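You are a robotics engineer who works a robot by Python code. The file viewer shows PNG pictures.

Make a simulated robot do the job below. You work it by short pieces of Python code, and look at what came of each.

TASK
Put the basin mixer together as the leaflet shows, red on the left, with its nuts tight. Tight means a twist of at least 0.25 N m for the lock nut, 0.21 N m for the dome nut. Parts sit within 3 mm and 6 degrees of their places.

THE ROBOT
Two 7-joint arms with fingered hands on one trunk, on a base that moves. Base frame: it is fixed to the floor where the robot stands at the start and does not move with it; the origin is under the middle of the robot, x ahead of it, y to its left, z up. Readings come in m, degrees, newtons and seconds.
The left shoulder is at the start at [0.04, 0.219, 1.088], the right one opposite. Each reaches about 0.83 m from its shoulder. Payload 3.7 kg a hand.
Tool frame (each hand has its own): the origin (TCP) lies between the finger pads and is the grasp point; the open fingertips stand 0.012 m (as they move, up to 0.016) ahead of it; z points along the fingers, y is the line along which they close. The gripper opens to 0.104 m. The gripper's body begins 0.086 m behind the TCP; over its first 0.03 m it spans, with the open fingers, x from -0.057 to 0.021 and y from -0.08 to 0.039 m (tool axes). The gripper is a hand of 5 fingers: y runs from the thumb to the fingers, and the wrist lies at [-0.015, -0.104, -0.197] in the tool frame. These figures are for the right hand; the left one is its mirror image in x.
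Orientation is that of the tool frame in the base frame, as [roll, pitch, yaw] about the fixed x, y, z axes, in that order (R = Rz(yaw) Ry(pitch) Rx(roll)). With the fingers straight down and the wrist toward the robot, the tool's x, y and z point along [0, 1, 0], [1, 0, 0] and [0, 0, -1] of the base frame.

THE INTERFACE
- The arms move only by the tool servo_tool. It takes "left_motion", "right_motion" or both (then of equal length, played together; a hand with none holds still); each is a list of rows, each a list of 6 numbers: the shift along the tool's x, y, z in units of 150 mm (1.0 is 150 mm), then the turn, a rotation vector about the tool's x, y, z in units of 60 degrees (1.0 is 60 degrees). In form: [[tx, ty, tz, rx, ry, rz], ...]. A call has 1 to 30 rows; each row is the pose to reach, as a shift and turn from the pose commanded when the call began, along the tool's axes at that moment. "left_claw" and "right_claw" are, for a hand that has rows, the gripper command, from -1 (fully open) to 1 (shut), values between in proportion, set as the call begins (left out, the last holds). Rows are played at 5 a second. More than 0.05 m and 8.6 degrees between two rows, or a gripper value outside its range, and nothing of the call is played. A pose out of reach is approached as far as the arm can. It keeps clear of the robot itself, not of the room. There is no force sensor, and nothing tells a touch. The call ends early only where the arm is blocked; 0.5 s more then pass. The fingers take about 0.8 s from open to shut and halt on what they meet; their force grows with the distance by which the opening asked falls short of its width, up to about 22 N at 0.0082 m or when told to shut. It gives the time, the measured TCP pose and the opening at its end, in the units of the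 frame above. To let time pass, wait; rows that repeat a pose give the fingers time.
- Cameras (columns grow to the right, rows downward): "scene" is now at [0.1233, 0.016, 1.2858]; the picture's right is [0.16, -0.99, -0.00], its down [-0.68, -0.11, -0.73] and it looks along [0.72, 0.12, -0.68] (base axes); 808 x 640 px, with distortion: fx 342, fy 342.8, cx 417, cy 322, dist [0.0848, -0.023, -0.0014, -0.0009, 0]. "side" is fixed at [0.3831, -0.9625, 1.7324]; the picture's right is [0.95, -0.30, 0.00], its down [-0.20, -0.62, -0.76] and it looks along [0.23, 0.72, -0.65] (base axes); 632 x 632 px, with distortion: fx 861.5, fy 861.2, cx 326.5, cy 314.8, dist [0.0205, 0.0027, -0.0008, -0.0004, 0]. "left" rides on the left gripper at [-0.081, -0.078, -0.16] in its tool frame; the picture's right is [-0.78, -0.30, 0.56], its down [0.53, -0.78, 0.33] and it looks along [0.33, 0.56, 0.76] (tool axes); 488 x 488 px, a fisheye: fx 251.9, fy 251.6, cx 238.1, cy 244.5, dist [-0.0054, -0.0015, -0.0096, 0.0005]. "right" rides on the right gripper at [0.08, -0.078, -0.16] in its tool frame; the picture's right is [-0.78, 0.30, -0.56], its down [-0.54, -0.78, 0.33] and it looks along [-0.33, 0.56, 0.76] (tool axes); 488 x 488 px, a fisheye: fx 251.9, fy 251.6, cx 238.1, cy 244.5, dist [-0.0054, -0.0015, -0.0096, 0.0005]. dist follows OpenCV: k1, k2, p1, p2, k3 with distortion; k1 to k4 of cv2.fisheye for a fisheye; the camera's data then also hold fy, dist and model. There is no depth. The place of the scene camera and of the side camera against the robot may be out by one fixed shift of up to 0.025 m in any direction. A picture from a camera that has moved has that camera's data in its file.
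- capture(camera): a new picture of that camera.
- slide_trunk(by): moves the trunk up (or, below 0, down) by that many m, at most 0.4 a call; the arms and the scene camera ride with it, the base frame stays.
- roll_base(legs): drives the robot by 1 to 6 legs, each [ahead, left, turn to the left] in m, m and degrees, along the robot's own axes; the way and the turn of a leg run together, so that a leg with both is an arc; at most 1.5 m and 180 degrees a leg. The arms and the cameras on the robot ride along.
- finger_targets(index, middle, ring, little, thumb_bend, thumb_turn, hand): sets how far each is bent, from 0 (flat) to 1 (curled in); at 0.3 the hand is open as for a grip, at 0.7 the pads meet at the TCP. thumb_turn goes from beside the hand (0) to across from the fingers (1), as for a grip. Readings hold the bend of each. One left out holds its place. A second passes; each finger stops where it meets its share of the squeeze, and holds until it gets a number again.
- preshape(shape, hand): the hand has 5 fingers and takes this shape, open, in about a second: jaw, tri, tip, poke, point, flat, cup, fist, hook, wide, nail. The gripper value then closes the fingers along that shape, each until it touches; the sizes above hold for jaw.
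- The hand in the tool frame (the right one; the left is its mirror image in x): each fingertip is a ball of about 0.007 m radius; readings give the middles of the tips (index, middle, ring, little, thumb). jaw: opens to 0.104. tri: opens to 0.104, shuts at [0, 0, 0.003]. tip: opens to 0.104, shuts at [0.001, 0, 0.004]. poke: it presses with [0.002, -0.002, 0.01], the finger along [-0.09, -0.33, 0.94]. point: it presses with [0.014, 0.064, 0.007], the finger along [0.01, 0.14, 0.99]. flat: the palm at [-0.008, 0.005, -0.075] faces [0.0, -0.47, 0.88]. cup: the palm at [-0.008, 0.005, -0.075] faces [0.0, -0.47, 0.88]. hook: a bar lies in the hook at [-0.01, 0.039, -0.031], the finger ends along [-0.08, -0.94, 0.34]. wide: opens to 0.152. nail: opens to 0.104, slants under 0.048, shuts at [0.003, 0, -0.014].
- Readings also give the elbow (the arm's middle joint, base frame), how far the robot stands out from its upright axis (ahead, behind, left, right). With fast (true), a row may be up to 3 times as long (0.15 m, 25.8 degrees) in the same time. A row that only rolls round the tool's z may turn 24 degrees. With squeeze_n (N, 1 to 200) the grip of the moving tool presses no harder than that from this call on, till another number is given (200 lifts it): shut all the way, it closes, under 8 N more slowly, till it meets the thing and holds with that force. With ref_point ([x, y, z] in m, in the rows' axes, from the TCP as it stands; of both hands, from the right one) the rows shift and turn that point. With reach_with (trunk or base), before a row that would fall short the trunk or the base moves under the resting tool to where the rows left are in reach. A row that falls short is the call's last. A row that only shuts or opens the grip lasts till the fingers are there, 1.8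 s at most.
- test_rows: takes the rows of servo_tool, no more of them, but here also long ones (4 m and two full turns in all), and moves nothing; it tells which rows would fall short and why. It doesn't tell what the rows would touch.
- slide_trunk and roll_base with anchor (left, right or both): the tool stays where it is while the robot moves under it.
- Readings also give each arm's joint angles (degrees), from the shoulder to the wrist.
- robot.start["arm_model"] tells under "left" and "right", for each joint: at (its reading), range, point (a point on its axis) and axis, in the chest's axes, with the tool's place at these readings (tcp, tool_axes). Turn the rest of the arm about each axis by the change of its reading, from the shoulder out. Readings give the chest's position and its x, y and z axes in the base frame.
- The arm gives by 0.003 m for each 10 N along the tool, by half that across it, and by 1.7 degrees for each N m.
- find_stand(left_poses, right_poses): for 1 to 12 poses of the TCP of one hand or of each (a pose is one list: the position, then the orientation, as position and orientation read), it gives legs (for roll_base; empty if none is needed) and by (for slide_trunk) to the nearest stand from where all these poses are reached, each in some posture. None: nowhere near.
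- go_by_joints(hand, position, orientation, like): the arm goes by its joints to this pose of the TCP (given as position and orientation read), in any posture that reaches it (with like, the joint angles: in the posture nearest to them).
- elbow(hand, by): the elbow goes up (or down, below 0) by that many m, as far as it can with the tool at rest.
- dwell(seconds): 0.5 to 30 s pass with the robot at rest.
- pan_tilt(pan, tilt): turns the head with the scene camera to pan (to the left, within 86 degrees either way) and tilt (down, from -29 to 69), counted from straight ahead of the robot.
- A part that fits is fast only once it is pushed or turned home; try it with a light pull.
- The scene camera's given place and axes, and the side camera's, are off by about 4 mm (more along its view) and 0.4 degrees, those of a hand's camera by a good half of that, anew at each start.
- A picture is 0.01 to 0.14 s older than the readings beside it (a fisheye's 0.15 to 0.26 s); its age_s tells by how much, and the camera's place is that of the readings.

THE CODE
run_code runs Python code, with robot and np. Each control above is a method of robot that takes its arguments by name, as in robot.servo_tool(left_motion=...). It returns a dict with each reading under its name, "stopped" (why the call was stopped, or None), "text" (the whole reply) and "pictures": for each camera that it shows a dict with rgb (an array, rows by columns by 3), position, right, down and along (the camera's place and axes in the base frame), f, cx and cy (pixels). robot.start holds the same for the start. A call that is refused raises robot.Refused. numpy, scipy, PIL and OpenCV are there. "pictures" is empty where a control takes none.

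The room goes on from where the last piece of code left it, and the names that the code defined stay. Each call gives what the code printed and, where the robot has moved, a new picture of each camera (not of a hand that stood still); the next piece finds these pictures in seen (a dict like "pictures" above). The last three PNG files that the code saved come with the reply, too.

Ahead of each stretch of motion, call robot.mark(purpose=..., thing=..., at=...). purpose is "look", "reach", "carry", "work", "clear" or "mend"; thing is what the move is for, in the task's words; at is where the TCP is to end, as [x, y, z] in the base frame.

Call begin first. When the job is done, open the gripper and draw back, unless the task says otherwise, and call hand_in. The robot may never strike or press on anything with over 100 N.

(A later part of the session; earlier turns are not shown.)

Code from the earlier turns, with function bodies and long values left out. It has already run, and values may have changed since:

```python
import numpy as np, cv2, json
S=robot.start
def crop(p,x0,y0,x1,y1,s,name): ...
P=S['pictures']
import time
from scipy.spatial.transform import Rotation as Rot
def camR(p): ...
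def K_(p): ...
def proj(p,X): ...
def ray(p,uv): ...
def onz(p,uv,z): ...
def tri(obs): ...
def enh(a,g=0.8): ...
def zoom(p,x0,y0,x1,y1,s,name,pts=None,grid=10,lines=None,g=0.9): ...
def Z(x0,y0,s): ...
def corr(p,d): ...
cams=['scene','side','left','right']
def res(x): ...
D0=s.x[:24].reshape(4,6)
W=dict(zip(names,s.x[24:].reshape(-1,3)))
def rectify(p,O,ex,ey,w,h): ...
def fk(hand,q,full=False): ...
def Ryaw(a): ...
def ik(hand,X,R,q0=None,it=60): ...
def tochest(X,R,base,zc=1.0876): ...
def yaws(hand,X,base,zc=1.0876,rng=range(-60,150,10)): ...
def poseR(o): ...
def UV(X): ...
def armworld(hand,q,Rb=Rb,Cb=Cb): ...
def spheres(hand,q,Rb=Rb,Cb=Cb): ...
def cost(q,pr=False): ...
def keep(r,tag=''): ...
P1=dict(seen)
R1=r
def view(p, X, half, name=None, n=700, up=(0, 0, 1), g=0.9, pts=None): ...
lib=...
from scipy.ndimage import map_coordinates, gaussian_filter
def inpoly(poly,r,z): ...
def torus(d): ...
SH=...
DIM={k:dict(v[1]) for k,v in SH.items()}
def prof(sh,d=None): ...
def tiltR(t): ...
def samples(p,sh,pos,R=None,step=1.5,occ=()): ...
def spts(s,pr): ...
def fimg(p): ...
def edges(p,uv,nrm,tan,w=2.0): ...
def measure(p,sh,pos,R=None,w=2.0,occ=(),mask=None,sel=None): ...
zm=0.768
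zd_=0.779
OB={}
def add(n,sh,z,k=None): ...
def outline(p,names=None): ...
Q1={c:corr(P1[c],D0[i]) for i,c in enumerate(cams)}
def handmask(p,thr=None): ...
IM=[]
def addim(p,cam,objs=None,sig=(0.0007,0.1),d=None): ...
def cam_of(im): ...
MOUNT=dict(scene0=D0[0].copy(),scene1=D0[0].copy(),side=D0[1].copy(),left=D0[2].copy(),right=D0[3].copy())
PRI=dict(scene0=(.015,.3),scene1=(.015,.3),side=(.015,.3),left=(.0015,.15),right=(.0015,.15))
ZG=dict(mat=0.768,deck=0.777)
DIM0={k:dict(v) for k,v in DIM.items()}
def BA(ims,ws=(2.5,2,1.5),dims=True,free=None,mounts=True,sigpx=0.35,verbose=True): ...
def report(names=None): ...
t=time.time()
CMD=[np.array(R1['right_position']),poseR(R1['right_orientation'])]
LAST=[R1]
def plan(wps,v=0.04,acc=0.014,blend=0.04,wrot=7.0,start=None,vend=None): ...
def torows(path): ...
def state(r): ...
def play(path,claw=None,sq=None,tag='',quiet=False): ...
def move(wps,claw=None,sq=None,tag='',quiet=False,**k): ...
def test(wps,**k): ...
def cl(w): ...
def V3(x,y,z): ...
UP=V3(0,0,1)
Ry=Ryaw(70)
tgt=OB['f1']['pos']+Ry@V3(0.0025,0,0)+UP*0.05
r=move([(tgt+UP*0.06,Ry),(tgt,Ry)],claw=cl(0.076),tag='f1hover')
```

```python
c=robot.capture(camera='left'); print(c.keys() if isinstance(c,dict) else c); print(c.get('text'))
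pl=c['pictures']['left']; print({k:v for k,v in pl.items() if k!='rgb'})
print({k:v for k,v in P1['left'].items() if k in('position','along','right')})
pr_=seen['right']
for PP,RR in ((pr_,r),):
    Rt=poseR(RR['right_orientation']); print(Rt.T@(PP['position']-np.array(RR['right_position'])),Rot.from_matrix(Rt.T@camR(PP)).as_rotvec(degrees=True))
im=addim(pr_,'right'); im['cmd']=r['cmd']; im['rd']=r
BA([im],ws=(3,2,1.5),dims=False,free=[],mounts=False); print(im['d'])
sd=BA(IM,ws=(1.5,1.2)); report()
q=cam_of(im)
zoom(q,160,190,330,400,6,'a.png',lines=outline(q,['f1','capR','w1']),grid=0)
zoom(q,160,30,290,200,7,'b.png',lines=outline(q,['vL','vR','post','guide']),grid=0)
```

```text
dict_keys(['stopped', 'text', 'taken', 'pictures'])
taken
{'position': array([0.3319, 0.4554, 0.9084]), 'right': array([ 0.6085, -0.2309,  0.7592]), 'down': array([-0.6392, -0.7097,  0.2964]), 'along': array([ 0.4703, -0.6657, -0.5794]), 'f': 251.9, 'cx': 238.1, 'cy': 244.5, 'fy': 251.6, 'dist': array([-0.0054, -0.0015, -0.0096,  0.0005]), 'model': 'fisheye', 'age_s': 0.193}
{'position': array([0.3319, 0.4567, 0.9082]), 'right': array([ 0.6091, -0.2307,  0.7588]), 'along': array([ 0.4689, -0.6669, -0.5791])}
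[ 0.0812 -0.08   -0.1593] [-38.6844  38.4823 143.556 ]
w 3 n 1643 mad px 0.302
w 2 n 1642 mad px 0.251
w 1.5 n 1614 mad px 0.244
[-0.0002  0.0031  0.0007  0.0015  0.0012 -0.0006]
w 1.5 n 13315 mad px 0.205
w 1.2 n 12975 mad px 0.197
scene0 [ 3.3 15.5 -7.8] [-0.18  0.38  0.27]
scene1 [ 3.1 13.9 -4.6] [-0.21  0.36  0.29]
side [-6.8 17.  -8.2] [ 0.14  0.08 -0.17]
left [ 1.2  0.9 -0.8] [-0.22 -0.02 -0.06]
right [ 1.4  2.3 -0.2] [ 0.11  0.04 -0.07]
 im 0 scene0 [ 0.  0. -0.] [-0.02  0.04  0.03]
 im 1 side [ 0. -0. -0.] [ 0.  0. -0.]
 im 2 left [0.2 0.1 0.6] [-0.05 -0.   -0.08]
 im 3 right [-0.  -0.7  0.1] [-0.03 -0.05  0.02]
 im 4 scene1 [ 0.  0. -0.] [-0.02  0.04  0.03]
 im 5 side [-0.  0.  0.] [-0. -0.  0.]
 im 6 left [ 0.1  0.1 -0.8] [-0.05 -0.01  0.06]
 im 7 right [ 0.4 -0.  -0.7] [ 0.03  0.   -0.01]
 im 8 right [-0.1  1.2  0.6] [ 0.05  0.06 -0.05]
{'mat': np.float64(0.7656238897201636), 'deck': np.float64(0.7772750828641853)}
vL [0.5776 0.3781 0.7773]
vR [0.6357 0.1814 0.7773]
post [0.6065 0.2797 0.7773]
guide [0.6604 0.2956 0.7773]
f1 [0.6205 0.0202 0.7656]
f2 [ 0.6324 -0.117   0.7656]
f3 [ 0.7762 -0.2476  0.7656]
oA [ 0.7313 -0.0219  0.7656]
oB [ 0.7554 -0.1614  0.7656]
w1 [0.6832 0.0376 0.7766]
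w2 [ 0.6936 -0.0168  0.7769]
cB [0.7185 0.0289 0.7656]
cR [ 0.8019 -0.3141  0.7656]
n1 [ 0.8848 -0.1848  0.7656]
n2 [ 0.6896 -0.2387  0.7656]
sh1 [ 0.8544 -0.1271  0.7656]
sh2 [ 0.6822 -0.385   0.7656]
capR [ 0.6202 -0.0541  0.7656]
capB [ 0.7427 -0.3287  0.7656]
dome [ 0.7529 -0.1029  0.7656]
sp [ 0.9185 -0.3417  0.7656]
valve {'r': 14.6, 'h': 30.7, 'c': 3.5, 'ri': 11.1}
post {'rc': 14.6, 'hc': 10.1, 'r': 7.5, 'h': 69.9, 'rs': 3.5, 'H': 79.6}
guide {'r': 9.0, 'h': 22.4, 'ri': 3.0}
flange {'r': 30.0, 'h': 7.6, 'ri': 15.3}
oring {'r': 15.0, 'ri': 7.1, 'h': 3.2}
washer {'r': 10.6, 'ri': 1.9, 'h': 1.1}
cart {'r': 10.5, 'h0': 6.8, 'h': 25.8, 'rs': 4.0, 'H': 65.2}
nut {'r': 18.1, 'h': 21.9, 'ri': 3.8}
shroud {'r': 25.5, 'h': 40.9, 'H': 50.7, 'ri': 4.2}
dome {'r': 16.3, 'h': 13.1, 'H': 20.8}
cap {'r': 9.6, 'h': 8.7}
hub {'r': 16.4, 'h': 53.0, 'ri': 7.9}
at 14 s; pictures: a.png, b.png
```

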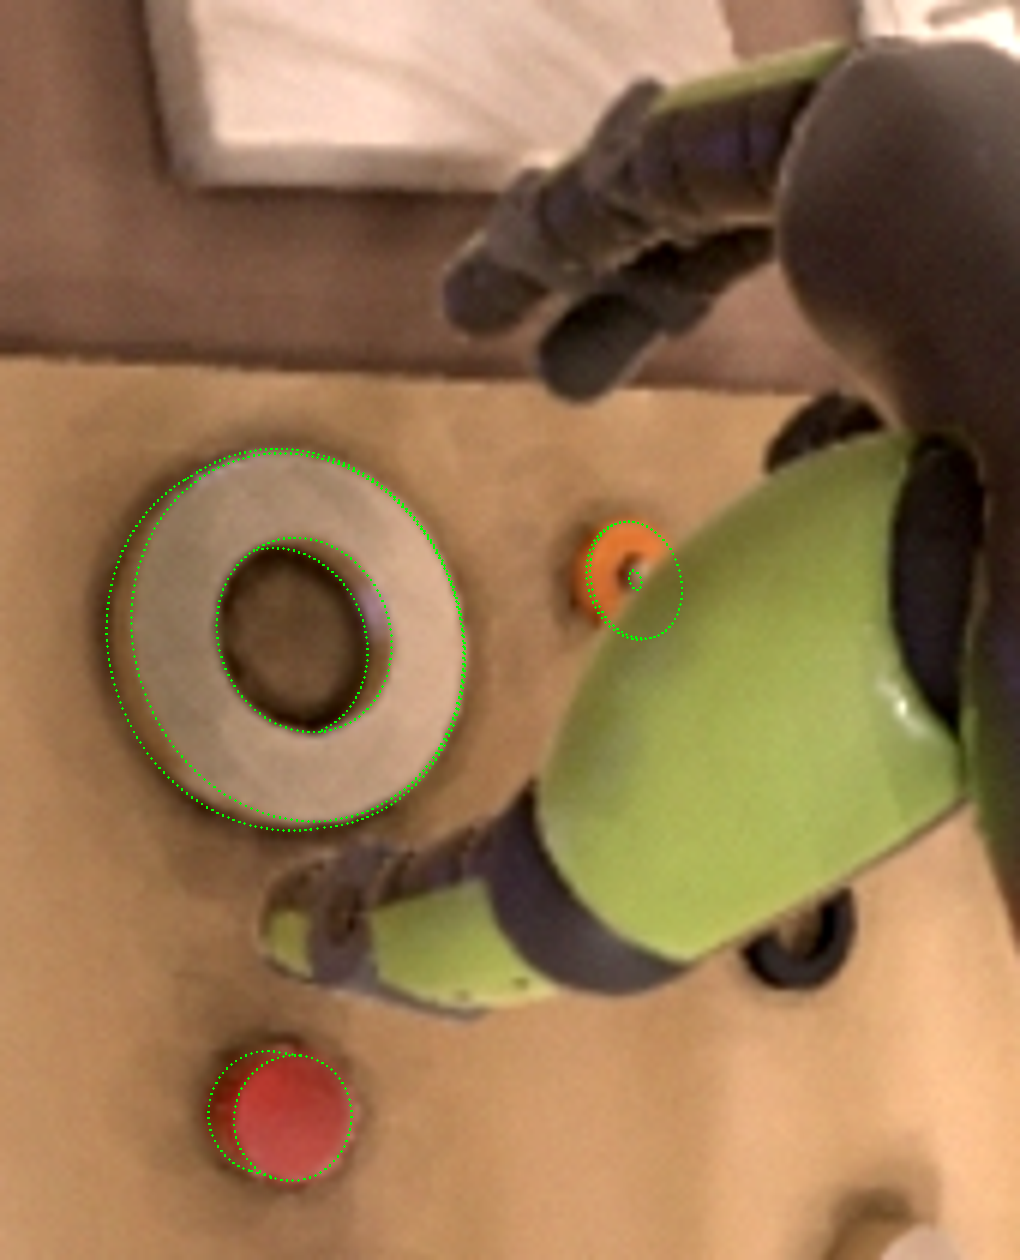

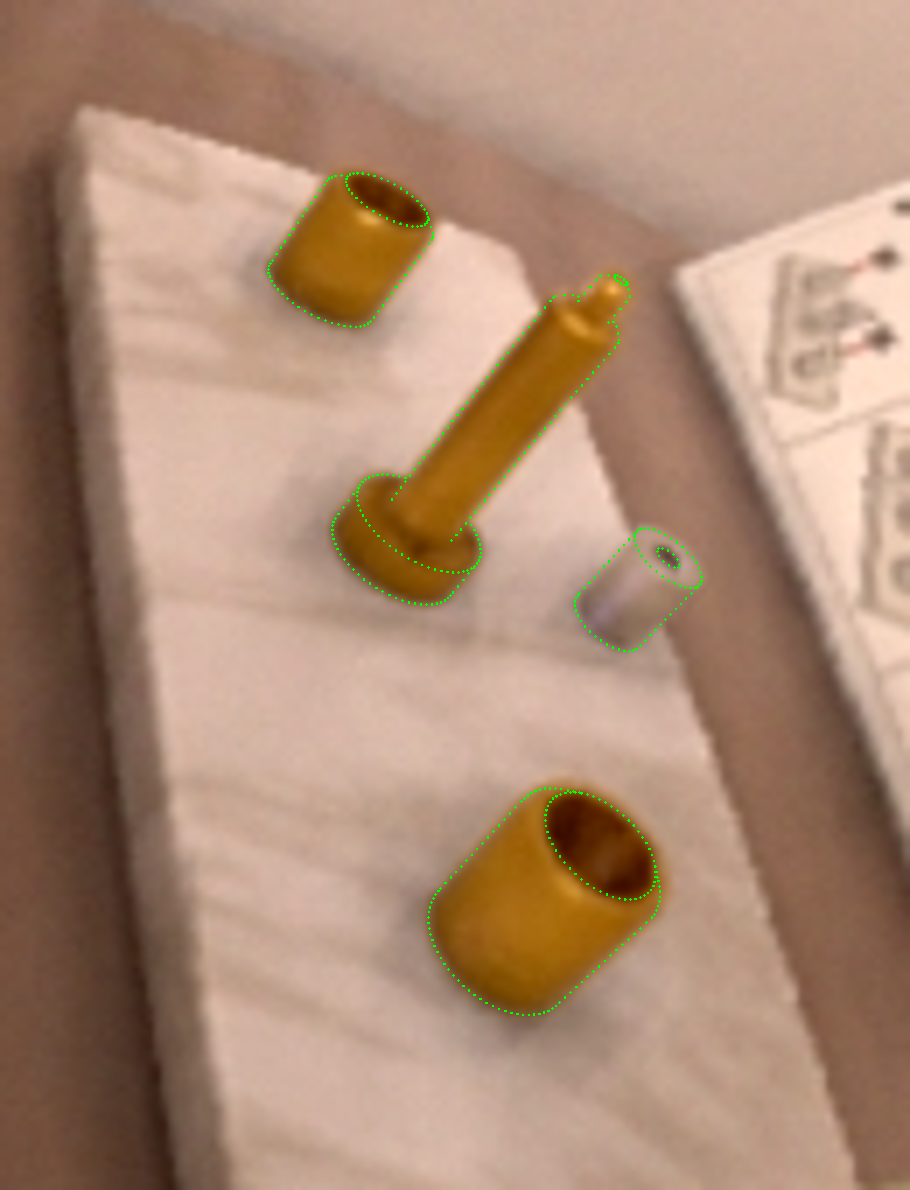

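```python
CS=[]
def addcs(p,r):
    Rt=poseR(r['right_orientation']); CS.append((Rt.T@(p['position']-np.array(r['right_position'])),Rt.T@camR(p)))
addcs(P['right'],S); addcs(P1['right'],R1); addcs(pr_,r)
TFIX=np.zeros(3)
def Tcam():
    t=np.mean([c[0] for c in CS],0); R_=Rot.from_matrix(np.array([c[1] for c in CS])).mean().as_matrix(); d=MOUNT['right']
    return t+R_@d[:3]+TFIX,R_@Rot.from_rotvec(d[3:]).as_matrix()
def tcp_of(im):
    q=cam_of(im); t,R_=Tcam(); Rt=camR(q)@R_.T; return q['position']-Rt@t,Rt
def ballpts(q,C,rad=0.007):
    a=C-q['position']; a/=np.linalg.norm(a); e1=np.cross(a,[0,0,1.]); e1/=np.linalg.norm(e1); e2=np.cross(a,e1); t=np.linspace(0,2*np.pi,30)[:,None]
    return proj(q,C+rad*(np.cos(t)*e1+np.sin(t)*e2))
x,Rt=tcp_of(im); print(Tcam()[0],x,x-CMD[0],Rot.from_matrix(Rt@CMD[1].T).as_rotvec(degrees=True))
tips=np.array(r['right_fingertips'])@Rt.T+x
zoom(q,195,205,300,365,8,'a.png',lines=[ballpts(q,c_) for c_ in tips],grid=0,g=0.6)
iml=addim(pl,'left',['vL','vR','post','guide','cB','f1','sh1']); BA([iml],ws=(2,1.5),dims=False,free=[],mounts=False); print(iml['d'])
view(cam_of(iml),OB['f1']['pos']+UP*0.03,0.08,'b.png',900,pts=tips)
view(cam_of(IM[4]),OB['f1']['pos']+UP*0.0,0.08,'c.png',700)
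```

```text
[ 0.0784 -0.0806 -0.1602] [0.6162 0.0187 0.816 ] [-0.0029 -0.002   0.0012] [-0.0263 -0.1755 -0.2468]
w 2 n 718 mad px 0.199
w 1.5 n 707 mad px 0.199
[-0.0009 -0.0006 -0.0012 -0.002   0.      0.0012]
at 14 s; pictures: a.png, b.png, c.png
```

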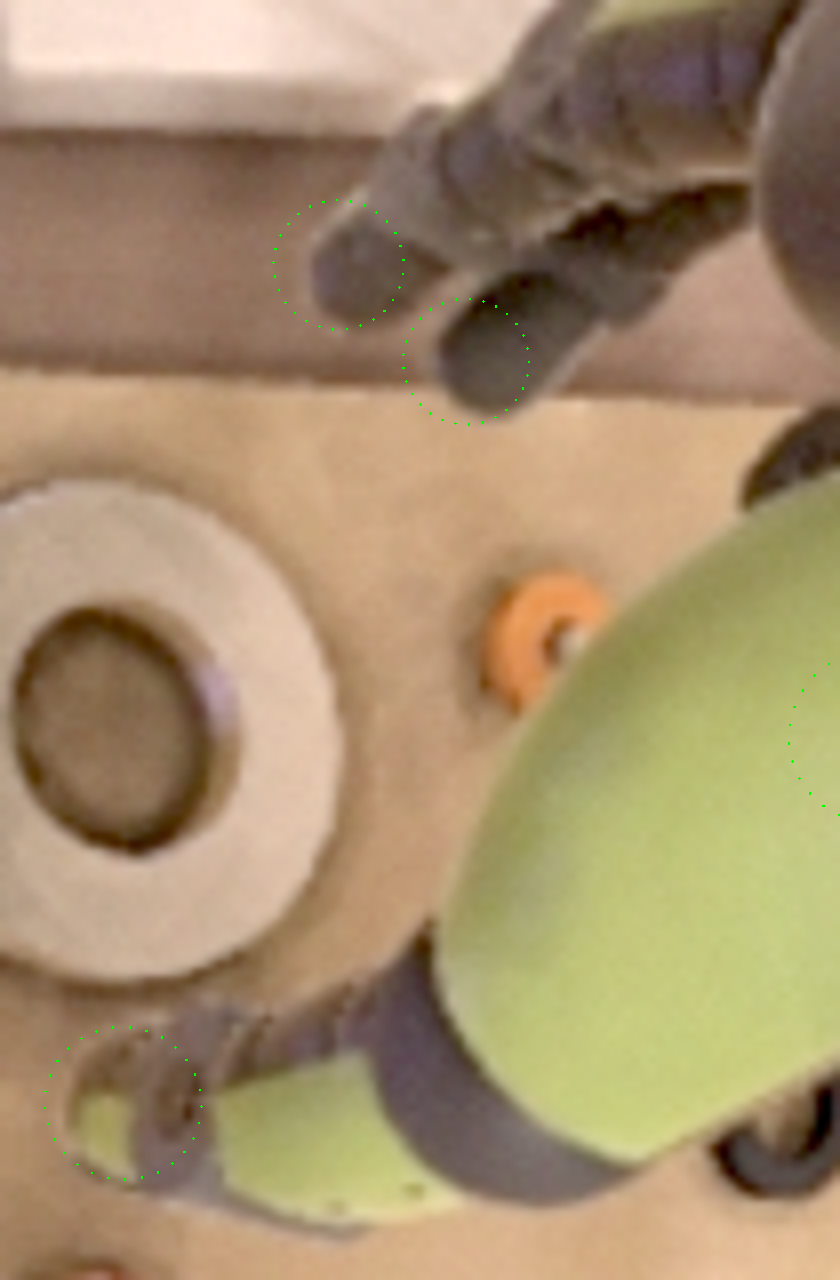

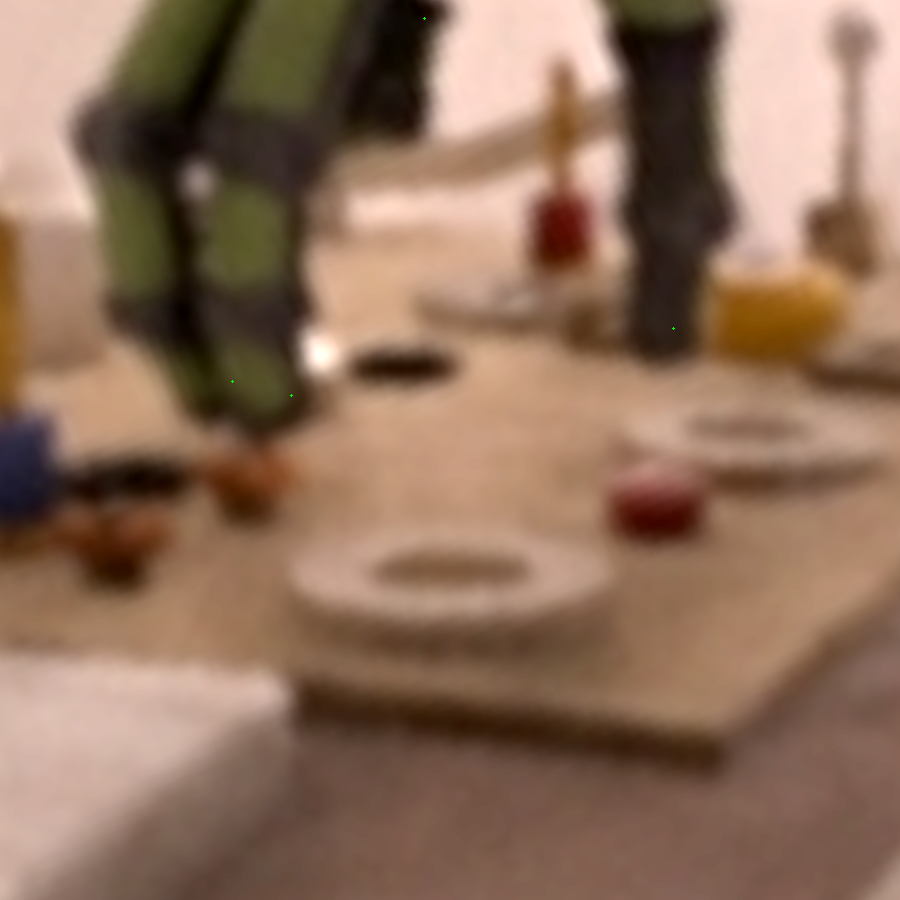

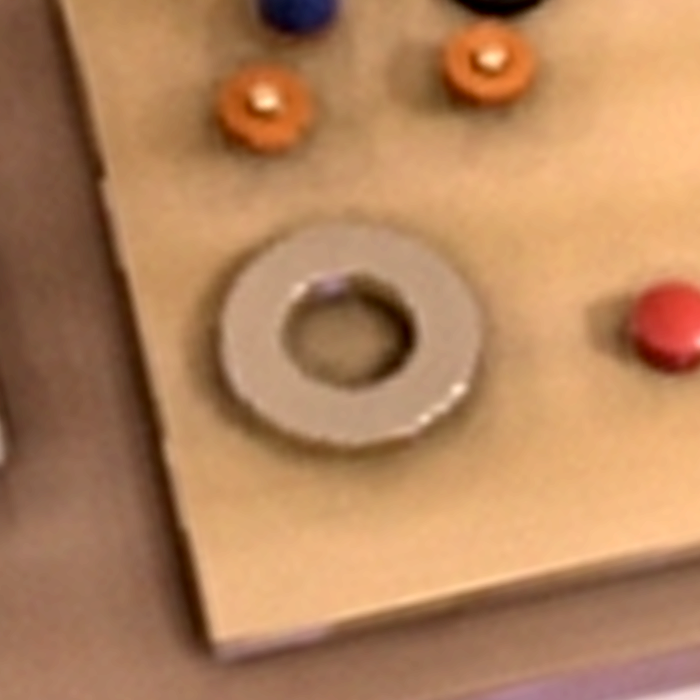

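```python
OFF=[np.zeros(3),np.eye(3)]
def setoff(im):
    x,Rt=tcp_of(im); c=im['cmd']; OFF[0]=x-c[0]; OFF[1]=Rt@c[1].T
    print('vision tcp',x,'off mm',(OFF[0]*1e3).round(1),'deg',Rot.from_matrix(OFF[1]).as_rotvec(degrees=True).round(2)); return x,Rt
def C_(x,R_): return (np.asarray(x)-OFF[0],OFF[1].T@R_)
def go(wps,**k): return move([C_(*w) for w in wps],**k)
def grip(claw,sq=None,n=1,tag='grip'): return play([(CMD[0],CMD[1])]*n,claw,sq,tag)
setoff(im)
tgt=OB['f1']['pos']+UP*0.0125
robot.mark(purpose='reach',thing='first flange',at=tgt.tolist())
go([(tgt,Ry)],v=0.015,vend=0.004)
r=grip(1,12)
```

```text
vision tcp [0.6162 0.0187 0.816 ] off mm [-2.9 -2.   1.2] deg [-0.03 -0.18 -0.25]
t 15.7 pos [0.621, 0.0225, 0.779] read-cmd mm [-2.4  0.3  2.1] deg [-0.03 -0.49 -0.15] w 0.0765 q [24.3, 60.0, -39.1, 131.2, 54.0, -63.3, 13.1] elb [0.5426, -0.3672, 0.9366]
  tips [[9.8, 44.9, 3.5], [-9.1, 44.6, 4.2], [-24.7, -6.9, -54.0], [-37.2, -7.6, -62.3], [-0.3, -46.2, 3.2]] bend [0.41, 0.41, 0.95, 0.96, 0.4, 0.99]
t 17.4 pos [0.6207, 0.0215, 0.7794] read-cmd mm [-2.7 -0.7  2.5] deg [-0.15  0.08 -0.05] w 0.0378 q [24.6, 59.9, -39.1, 131.0, 54.6, -63.7, 13.1] elb [0.5426, -0.3636, 0.9374]
  tips [[9.3, 20.8, 3.8], [-8.8, 22.7, 3.8], [-24.7, -6.9, -54.0], [-37.2, -7.6, -62.3], [0.6, -31.0, 2.9]] bend [0.59, 0.57, 0.95, 0.96, 0.53, 1.0]
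at 17 s; pictures: scene, right, side
```

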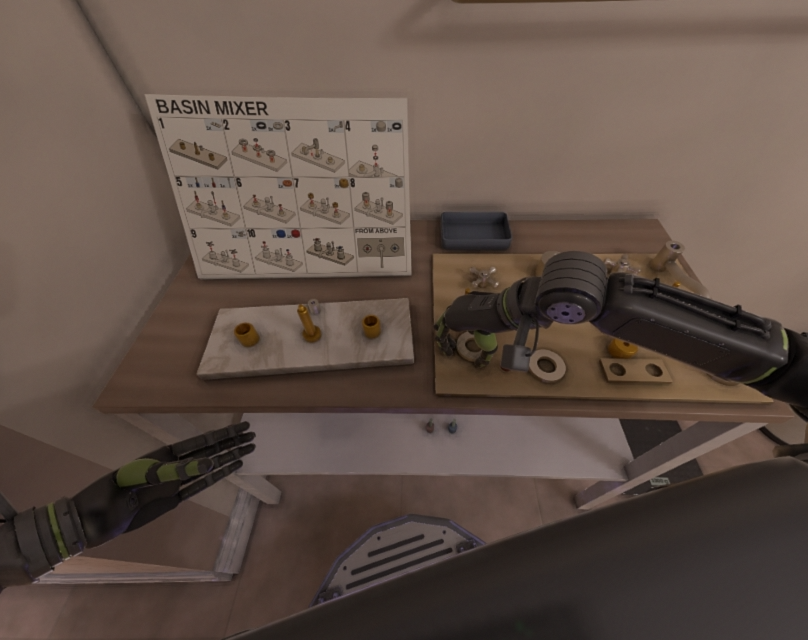

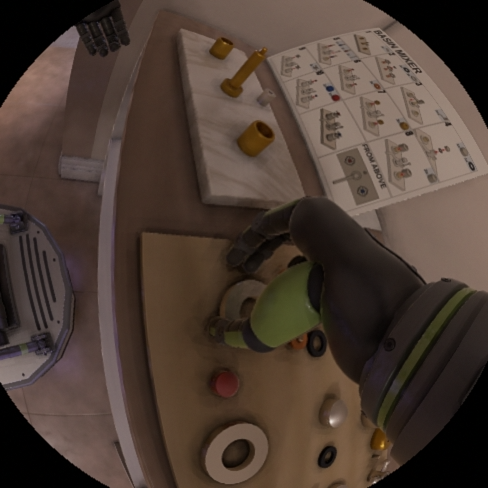

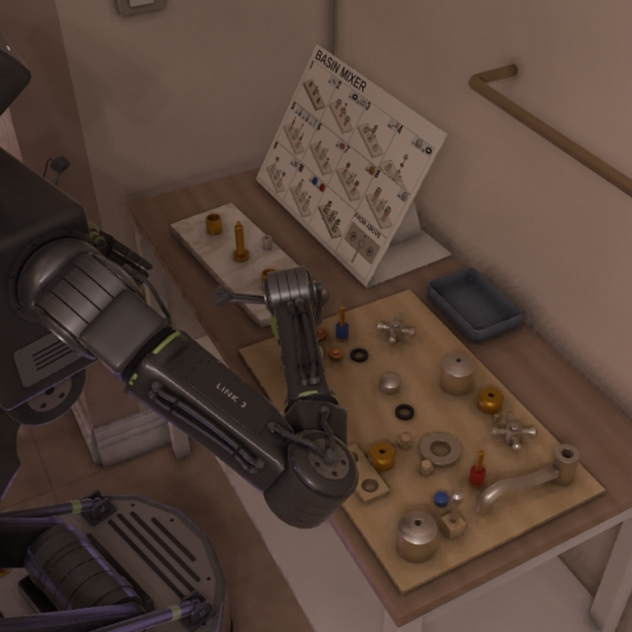

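```python
def snap(cam): return robot.capture(camera=cam)['pictures'][cam]
PRES=set(OB)
def look(skip=(),ws=(3,2,1.5),cs=True,p=None):
    r=LAST[0]; p=p or snap('right'); im=addim(p,'right',[n for n in OB if n in PRES and n not in skip],sig=(0.0012,0.15)); im['cmd']=r['cmd']; im['rd']=r
    if cs: addcs(p,r)
    BA([im],ws=ws,dims=False,free=[],mounts=False,verbose=False); return im
LD=[iml['d'].copy()]
def lookL(objs=None,ws=(2,1.5)):
    p=snap('left'); im=addim(p,'left',objs or [n for n in OB if n in PRES and OB[n]['pos'][1]>0.1],sig=(0.0012,0.15))
    BA([im],ws=ws,dims=False,free=[],mounts=False,verbose=False); return im
im=look(skip=['f1']); x,Rt=tcp_of(im); print(x,im['d']); q=cam_of(im)
tips=np.array(r['right_fingertips'])@Rt.T+x; print(tips)
zoom(q,185,205,310,365,7,'a.png',lines=[ballpts(q,c_) for c_ in tips[[0,1,4]]]+outline(q,['f1']),grid=0,g=0.6)
iml=lookL(); view(cam_of(iml),OB['f1']['pos']+UP*0.03,0.08,'b.png',900,pts=tips)
zoom(seen['scene'],420,300,520,390,9,'c.png',grid=0,g=0.6)
```

```text
[0.6213 0.021  0.7767] [-0.0008  0.0017  0.0032  0.0008  0.0026 -0.0003]
[[ 0.6195  0.0437  0.7729]
 [ 0.6372  0.0393  0.7729]
 [ 0.6423  0.0062  0.8307]
 [ 0.6538  0.0013  0.839 ]
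 [ 0.6102 -0.008   0.7739]]
at 17 s; pictures: a.png, b.png, c.png
```

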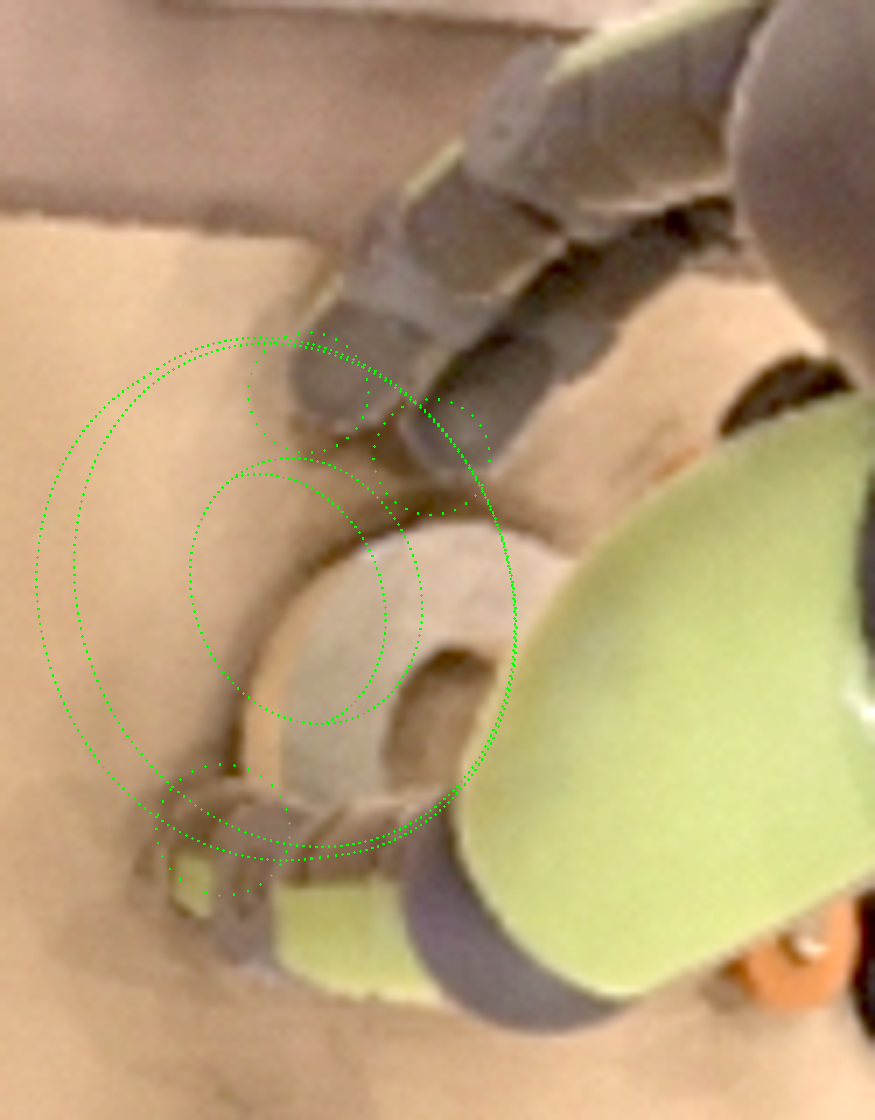

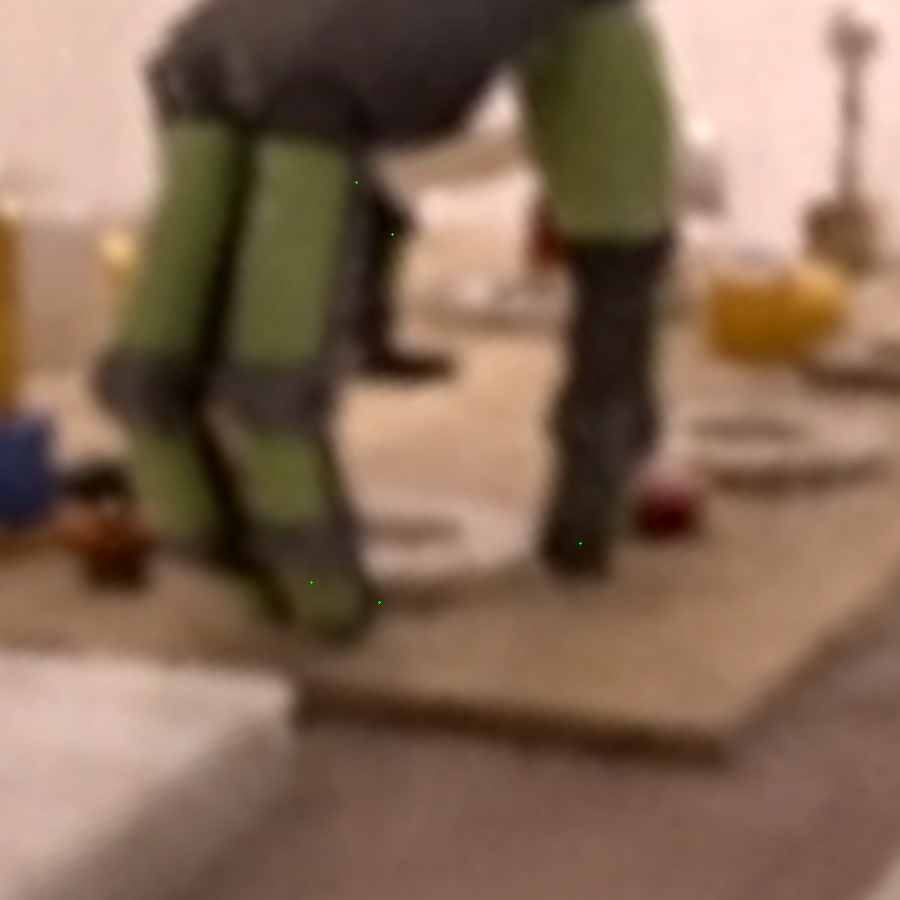

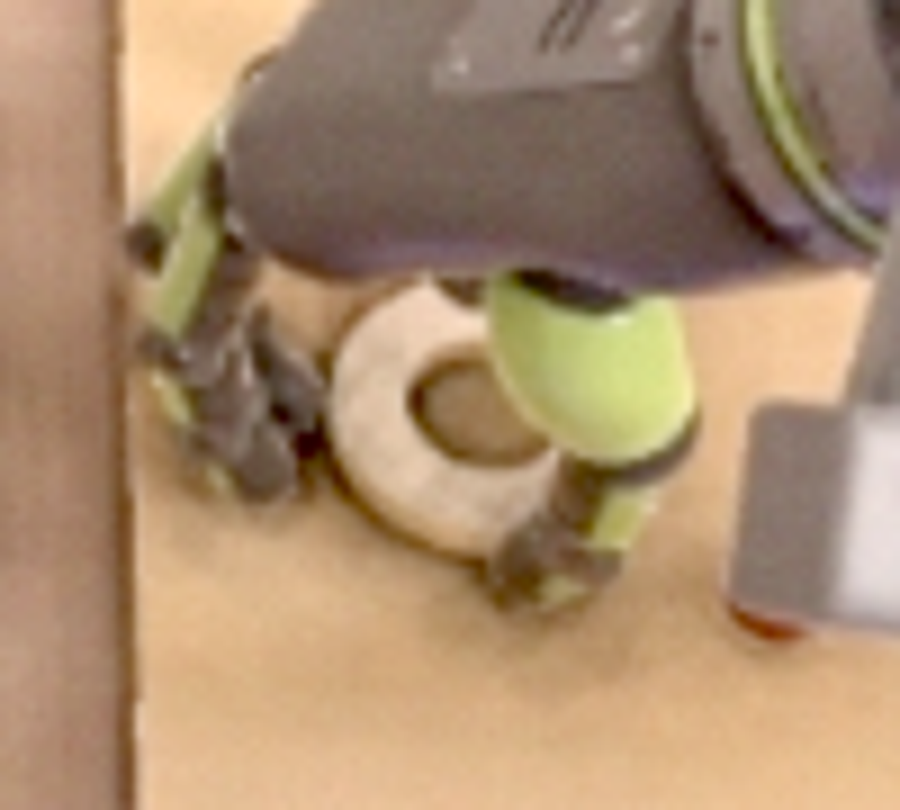

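```python
def fitpart(views,sh,pos,R=None,tilt=False,ws=(4,3,2,1.5,1.2),sigz=0.0005,sigxy=0.01,sigt=3.0,sel=None,verbose=True,z0=None,occ=()):
    pos=np.array(pos,float); R=np.eye(3) if R is None else R.copy(); p0=pos.copy(); a0=R[:,2].copy()
    if z0 is not None: p0[2]=z0
    for w in ws:
        Js=[];os_=[];wts=[];cnt=[]
        for q in views:
            m=measure(q,sh,pos,R,w=w,sel=sel,occ=occ)
            if m is None: cnt.append(0); continue
            J=np.c_[m['G'],np.cross(m['X']-pos,m['G'])[:,:2]]; Js.append(J); os_.append(m['off']); wts.append(np.clip(m['st']/10,0,1)**2*(m['st']>2.5)/0.35**2/4); cnt.append(int((m['st']>2.5).sum()))
        J=np.vstack(Js); off=np.concatenate(os_); wt=np.concatenate(wts); x=np.zeros(5)
        sg=np.array([sigxy,sigxy,sigz]+[np.radians(sigt) if tilt else 1e-6]*2); cur=np.r_[pos-p0,np.cross(a0,R[:,2])[:2]]
        for it in range(6):
            e=off-J@x; ww=wt/(1+(e/max(0.35,w*0.6/(it+1)))**2); H=np.diag(1/sg**2)+J.T@(J*ww[:,None]); x=np.linalg.solve(H,J.T@(ww*off)-cur/sg**2)
        pos+=x[:3]; R=tiltR(x[3:])@R
    sd=np.sqrt(np.diag(np.linalg.inv(H)))
    if verbose: print(sh,'pos',pos,'axis deg',np.degrees(R[:2,2]).round(1),'sd',(sd[:3]*1e3).round(2),np.degrees(sd[3:]).round(1),'n',cnt,'mad',np.median(np.abs((off-J@x)[wt>0])).round(2))
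    return pos,R
def ol(q,sh,pos,R=None):
    R=np.eye(3) if R is None else R
    return proj(q,spts(samples(q,sh,pos,R,step=1.0),prof(sh))[0]@R.T+pos)
def lookS():
    p=snap('scene'); im=addim(p,'scene1',[n for n in OB if n in PRES],sig=(0.0012,0.15)); BA([im],ws=(2,1.5),dims=False,free=[],mounts=False,verbose=False); return im
ims=lookS(); qs_=cam_of(ims)
g=onz(qs_,(420+482/9-.5,300+405/9-.5),0.773); g[2]=ZG['mat']; print(g)
pos,_=fitpart([q,qs_],'flange',g); print('in tool',Rt.T@(pos-x))
for n in ('w1','w2','capR'): print(n,OB[n]['pos'],np.linalg.norm((pos-OB[n]['pos'])[:2]))
zoom(q,185,205,330,385,7,'a.png',lines=[ol(q,'flange',pos)]+outline(q,['w2','capR','oA']),grid=0,g=0.6)
ql=cam_of(iml); view(ql,OB['f1']['pos']+UP*0.02,0.05,'b.png',900,pts=np.vstack([tips,spts(samples(ql,'flange',pos),prof('flange'))[0]+pos]),g=0.6)
```

```text
[0.6467 0.0042 0.7656]
flange pos [0.6474 0.0029 0.7652] axis deg [-0.  0.] sd [0.26 0.14 0.39] [0. 0.] n [155, 93] mad 0.41
in tool [-0.0307 -0.0082  0.0115]
w1 [0.6832 0.0376 0.7766] 0.049927450232063
w2 [ 0.6936 -0.0168  0.7769] 0.05027046606782836
capR [ 0.6202 -0.0541  0.7656] 0.06312111308348134
at 17 s; pictures: a.png, b.png
```

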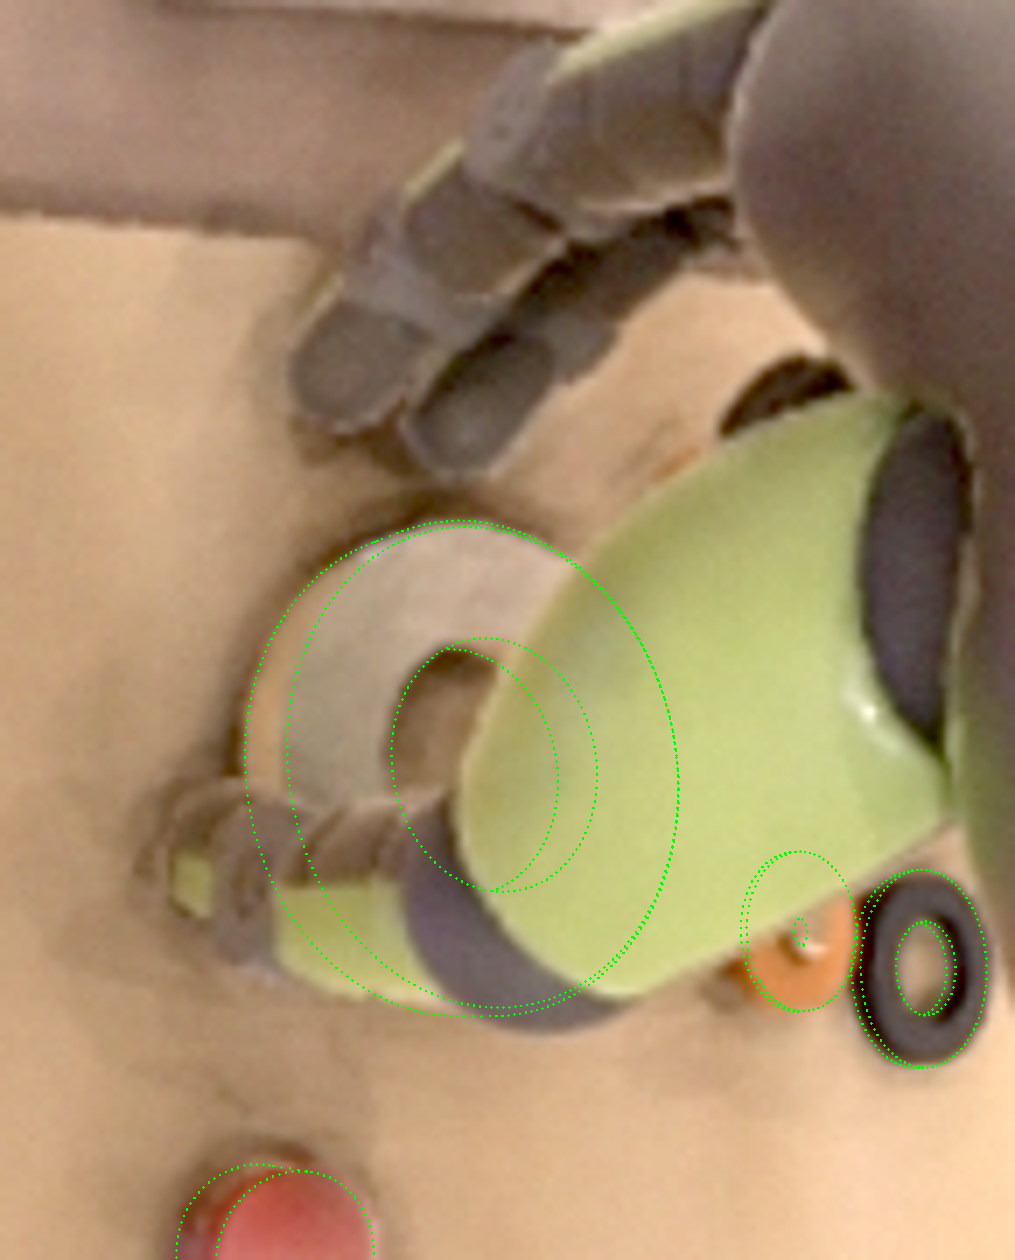

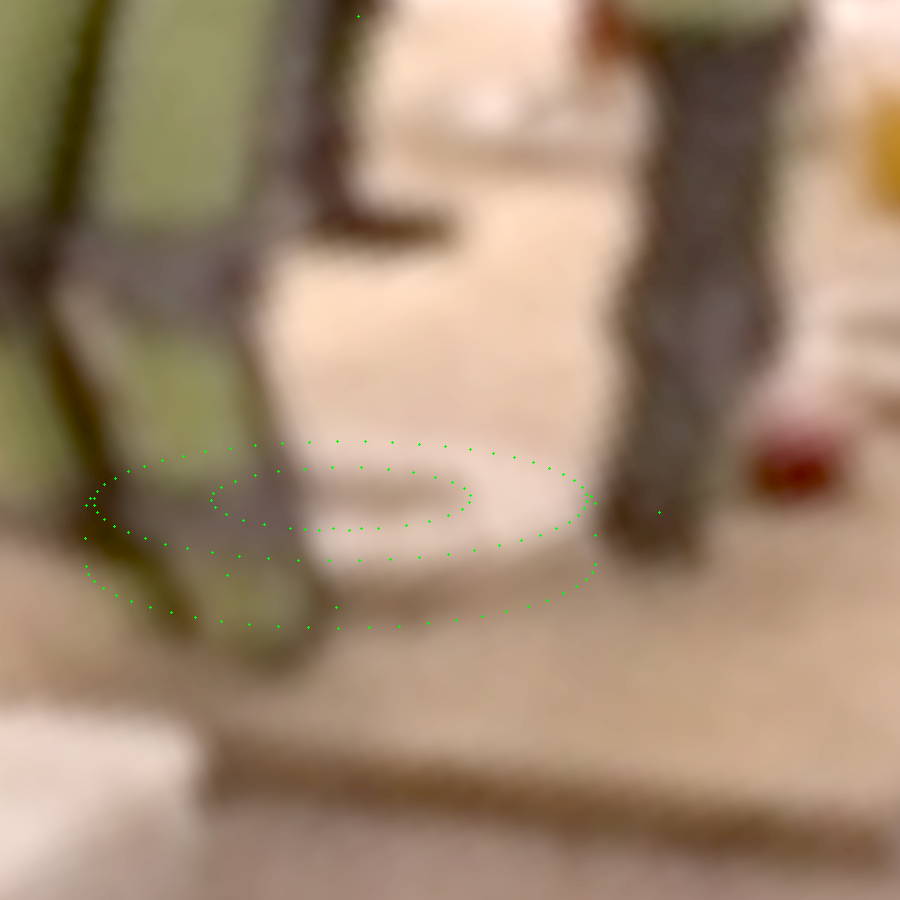

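```python
OB['f1b']=dict(sh='flange',pos=np.r_[pos[:2],ZG['mat']],zg='mat'); PRES.discard('f1'); PRES.add('f1b')
Ry=Ryaw(92); tgt=OB['f1b']['pos']+UP*0.0145+Ry@V3(0.001,0,0)
robot.mark(purpose='mend',thing='first flange',at=tgt.tolist())
x0=CMD[0]+OFF[0]
go([(x0+UP*0.014,Ryaw(73)),(tgt+UP*0.012,Ryaw(90)),(tgt,Ry)],claw=cl(0.076),v=0.02,acc=0.008,blend=0.01,vend=0.004)
im=look(); x,Rt=setoff(im); print(im['d']); q=cam_of(im); r=LAST[0]
pos,_=fitpart([q],'flange',OB['f1b']['pos']); print('in tool',Rt.T@(pos-x))
tips=np.array(r['right_fingertips'])@Rt.T+x; print(tips)
zoom(q,185,205,310,365,7,'a.png',lines=[ballpts(q,c_) for c_ in tips[[0,1,4]]]+[ol(q,'flange',pos)],grid=0,g=0.6)
iml=lookL(); view(cam_of(iml),pos+UP*0.02,0.06,'b.png',900,pts=tips,g=0.6)
```

```text
t 19.8 pos [0.6486, 0.0046, 0.7808] read-cmd mm [-0.7 -0.3  1.9] deg [-0.03 -0.08  0.15] w 0.0752 q [29.6, 62.2, -39.1, 118.7, 80.8, -61.9, -24.8] elb [0.5526, -0.3657, 0.9539]
  tips [[9.2, 44.6, 4.0], [-8.0, 44.9, 3.8], [-24.7, -6.9, -54.0], [-37.2, -7.6, -62.3], [-0.5, -45.7, 3.3]] bend [0.41, 0.41, 0.95, 0.96, 0.41, 0.99]
vision tcp [0.6489 0.0019 0.7797] off mm [-0.4 -3.   0.8] deg [-0.04 -0.27 -0.32]
[-0.0009  0.0022 -0.0004 -0.0052  0.0048  0.0042]
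flange pos [0.6488 0.0052 0.7646] axis deg [0. 0.] sd [0.14 0.15 0.26] [0. 0.] n [405] mad 0.32
in tool [-0.      0.0033  0.0151]
[[ 0.6382  0.0461  0.7757]
 [ 0.6554  0.047   0.7759]
 [ 0.6737 -0.0042  0.8338]
 [ 0.6862 -0.0044  0.8421]
 [ 0.6509 -0.0438  0.7764]]
at 20 s; pictures: scene, right, side, a.png, b.png
```

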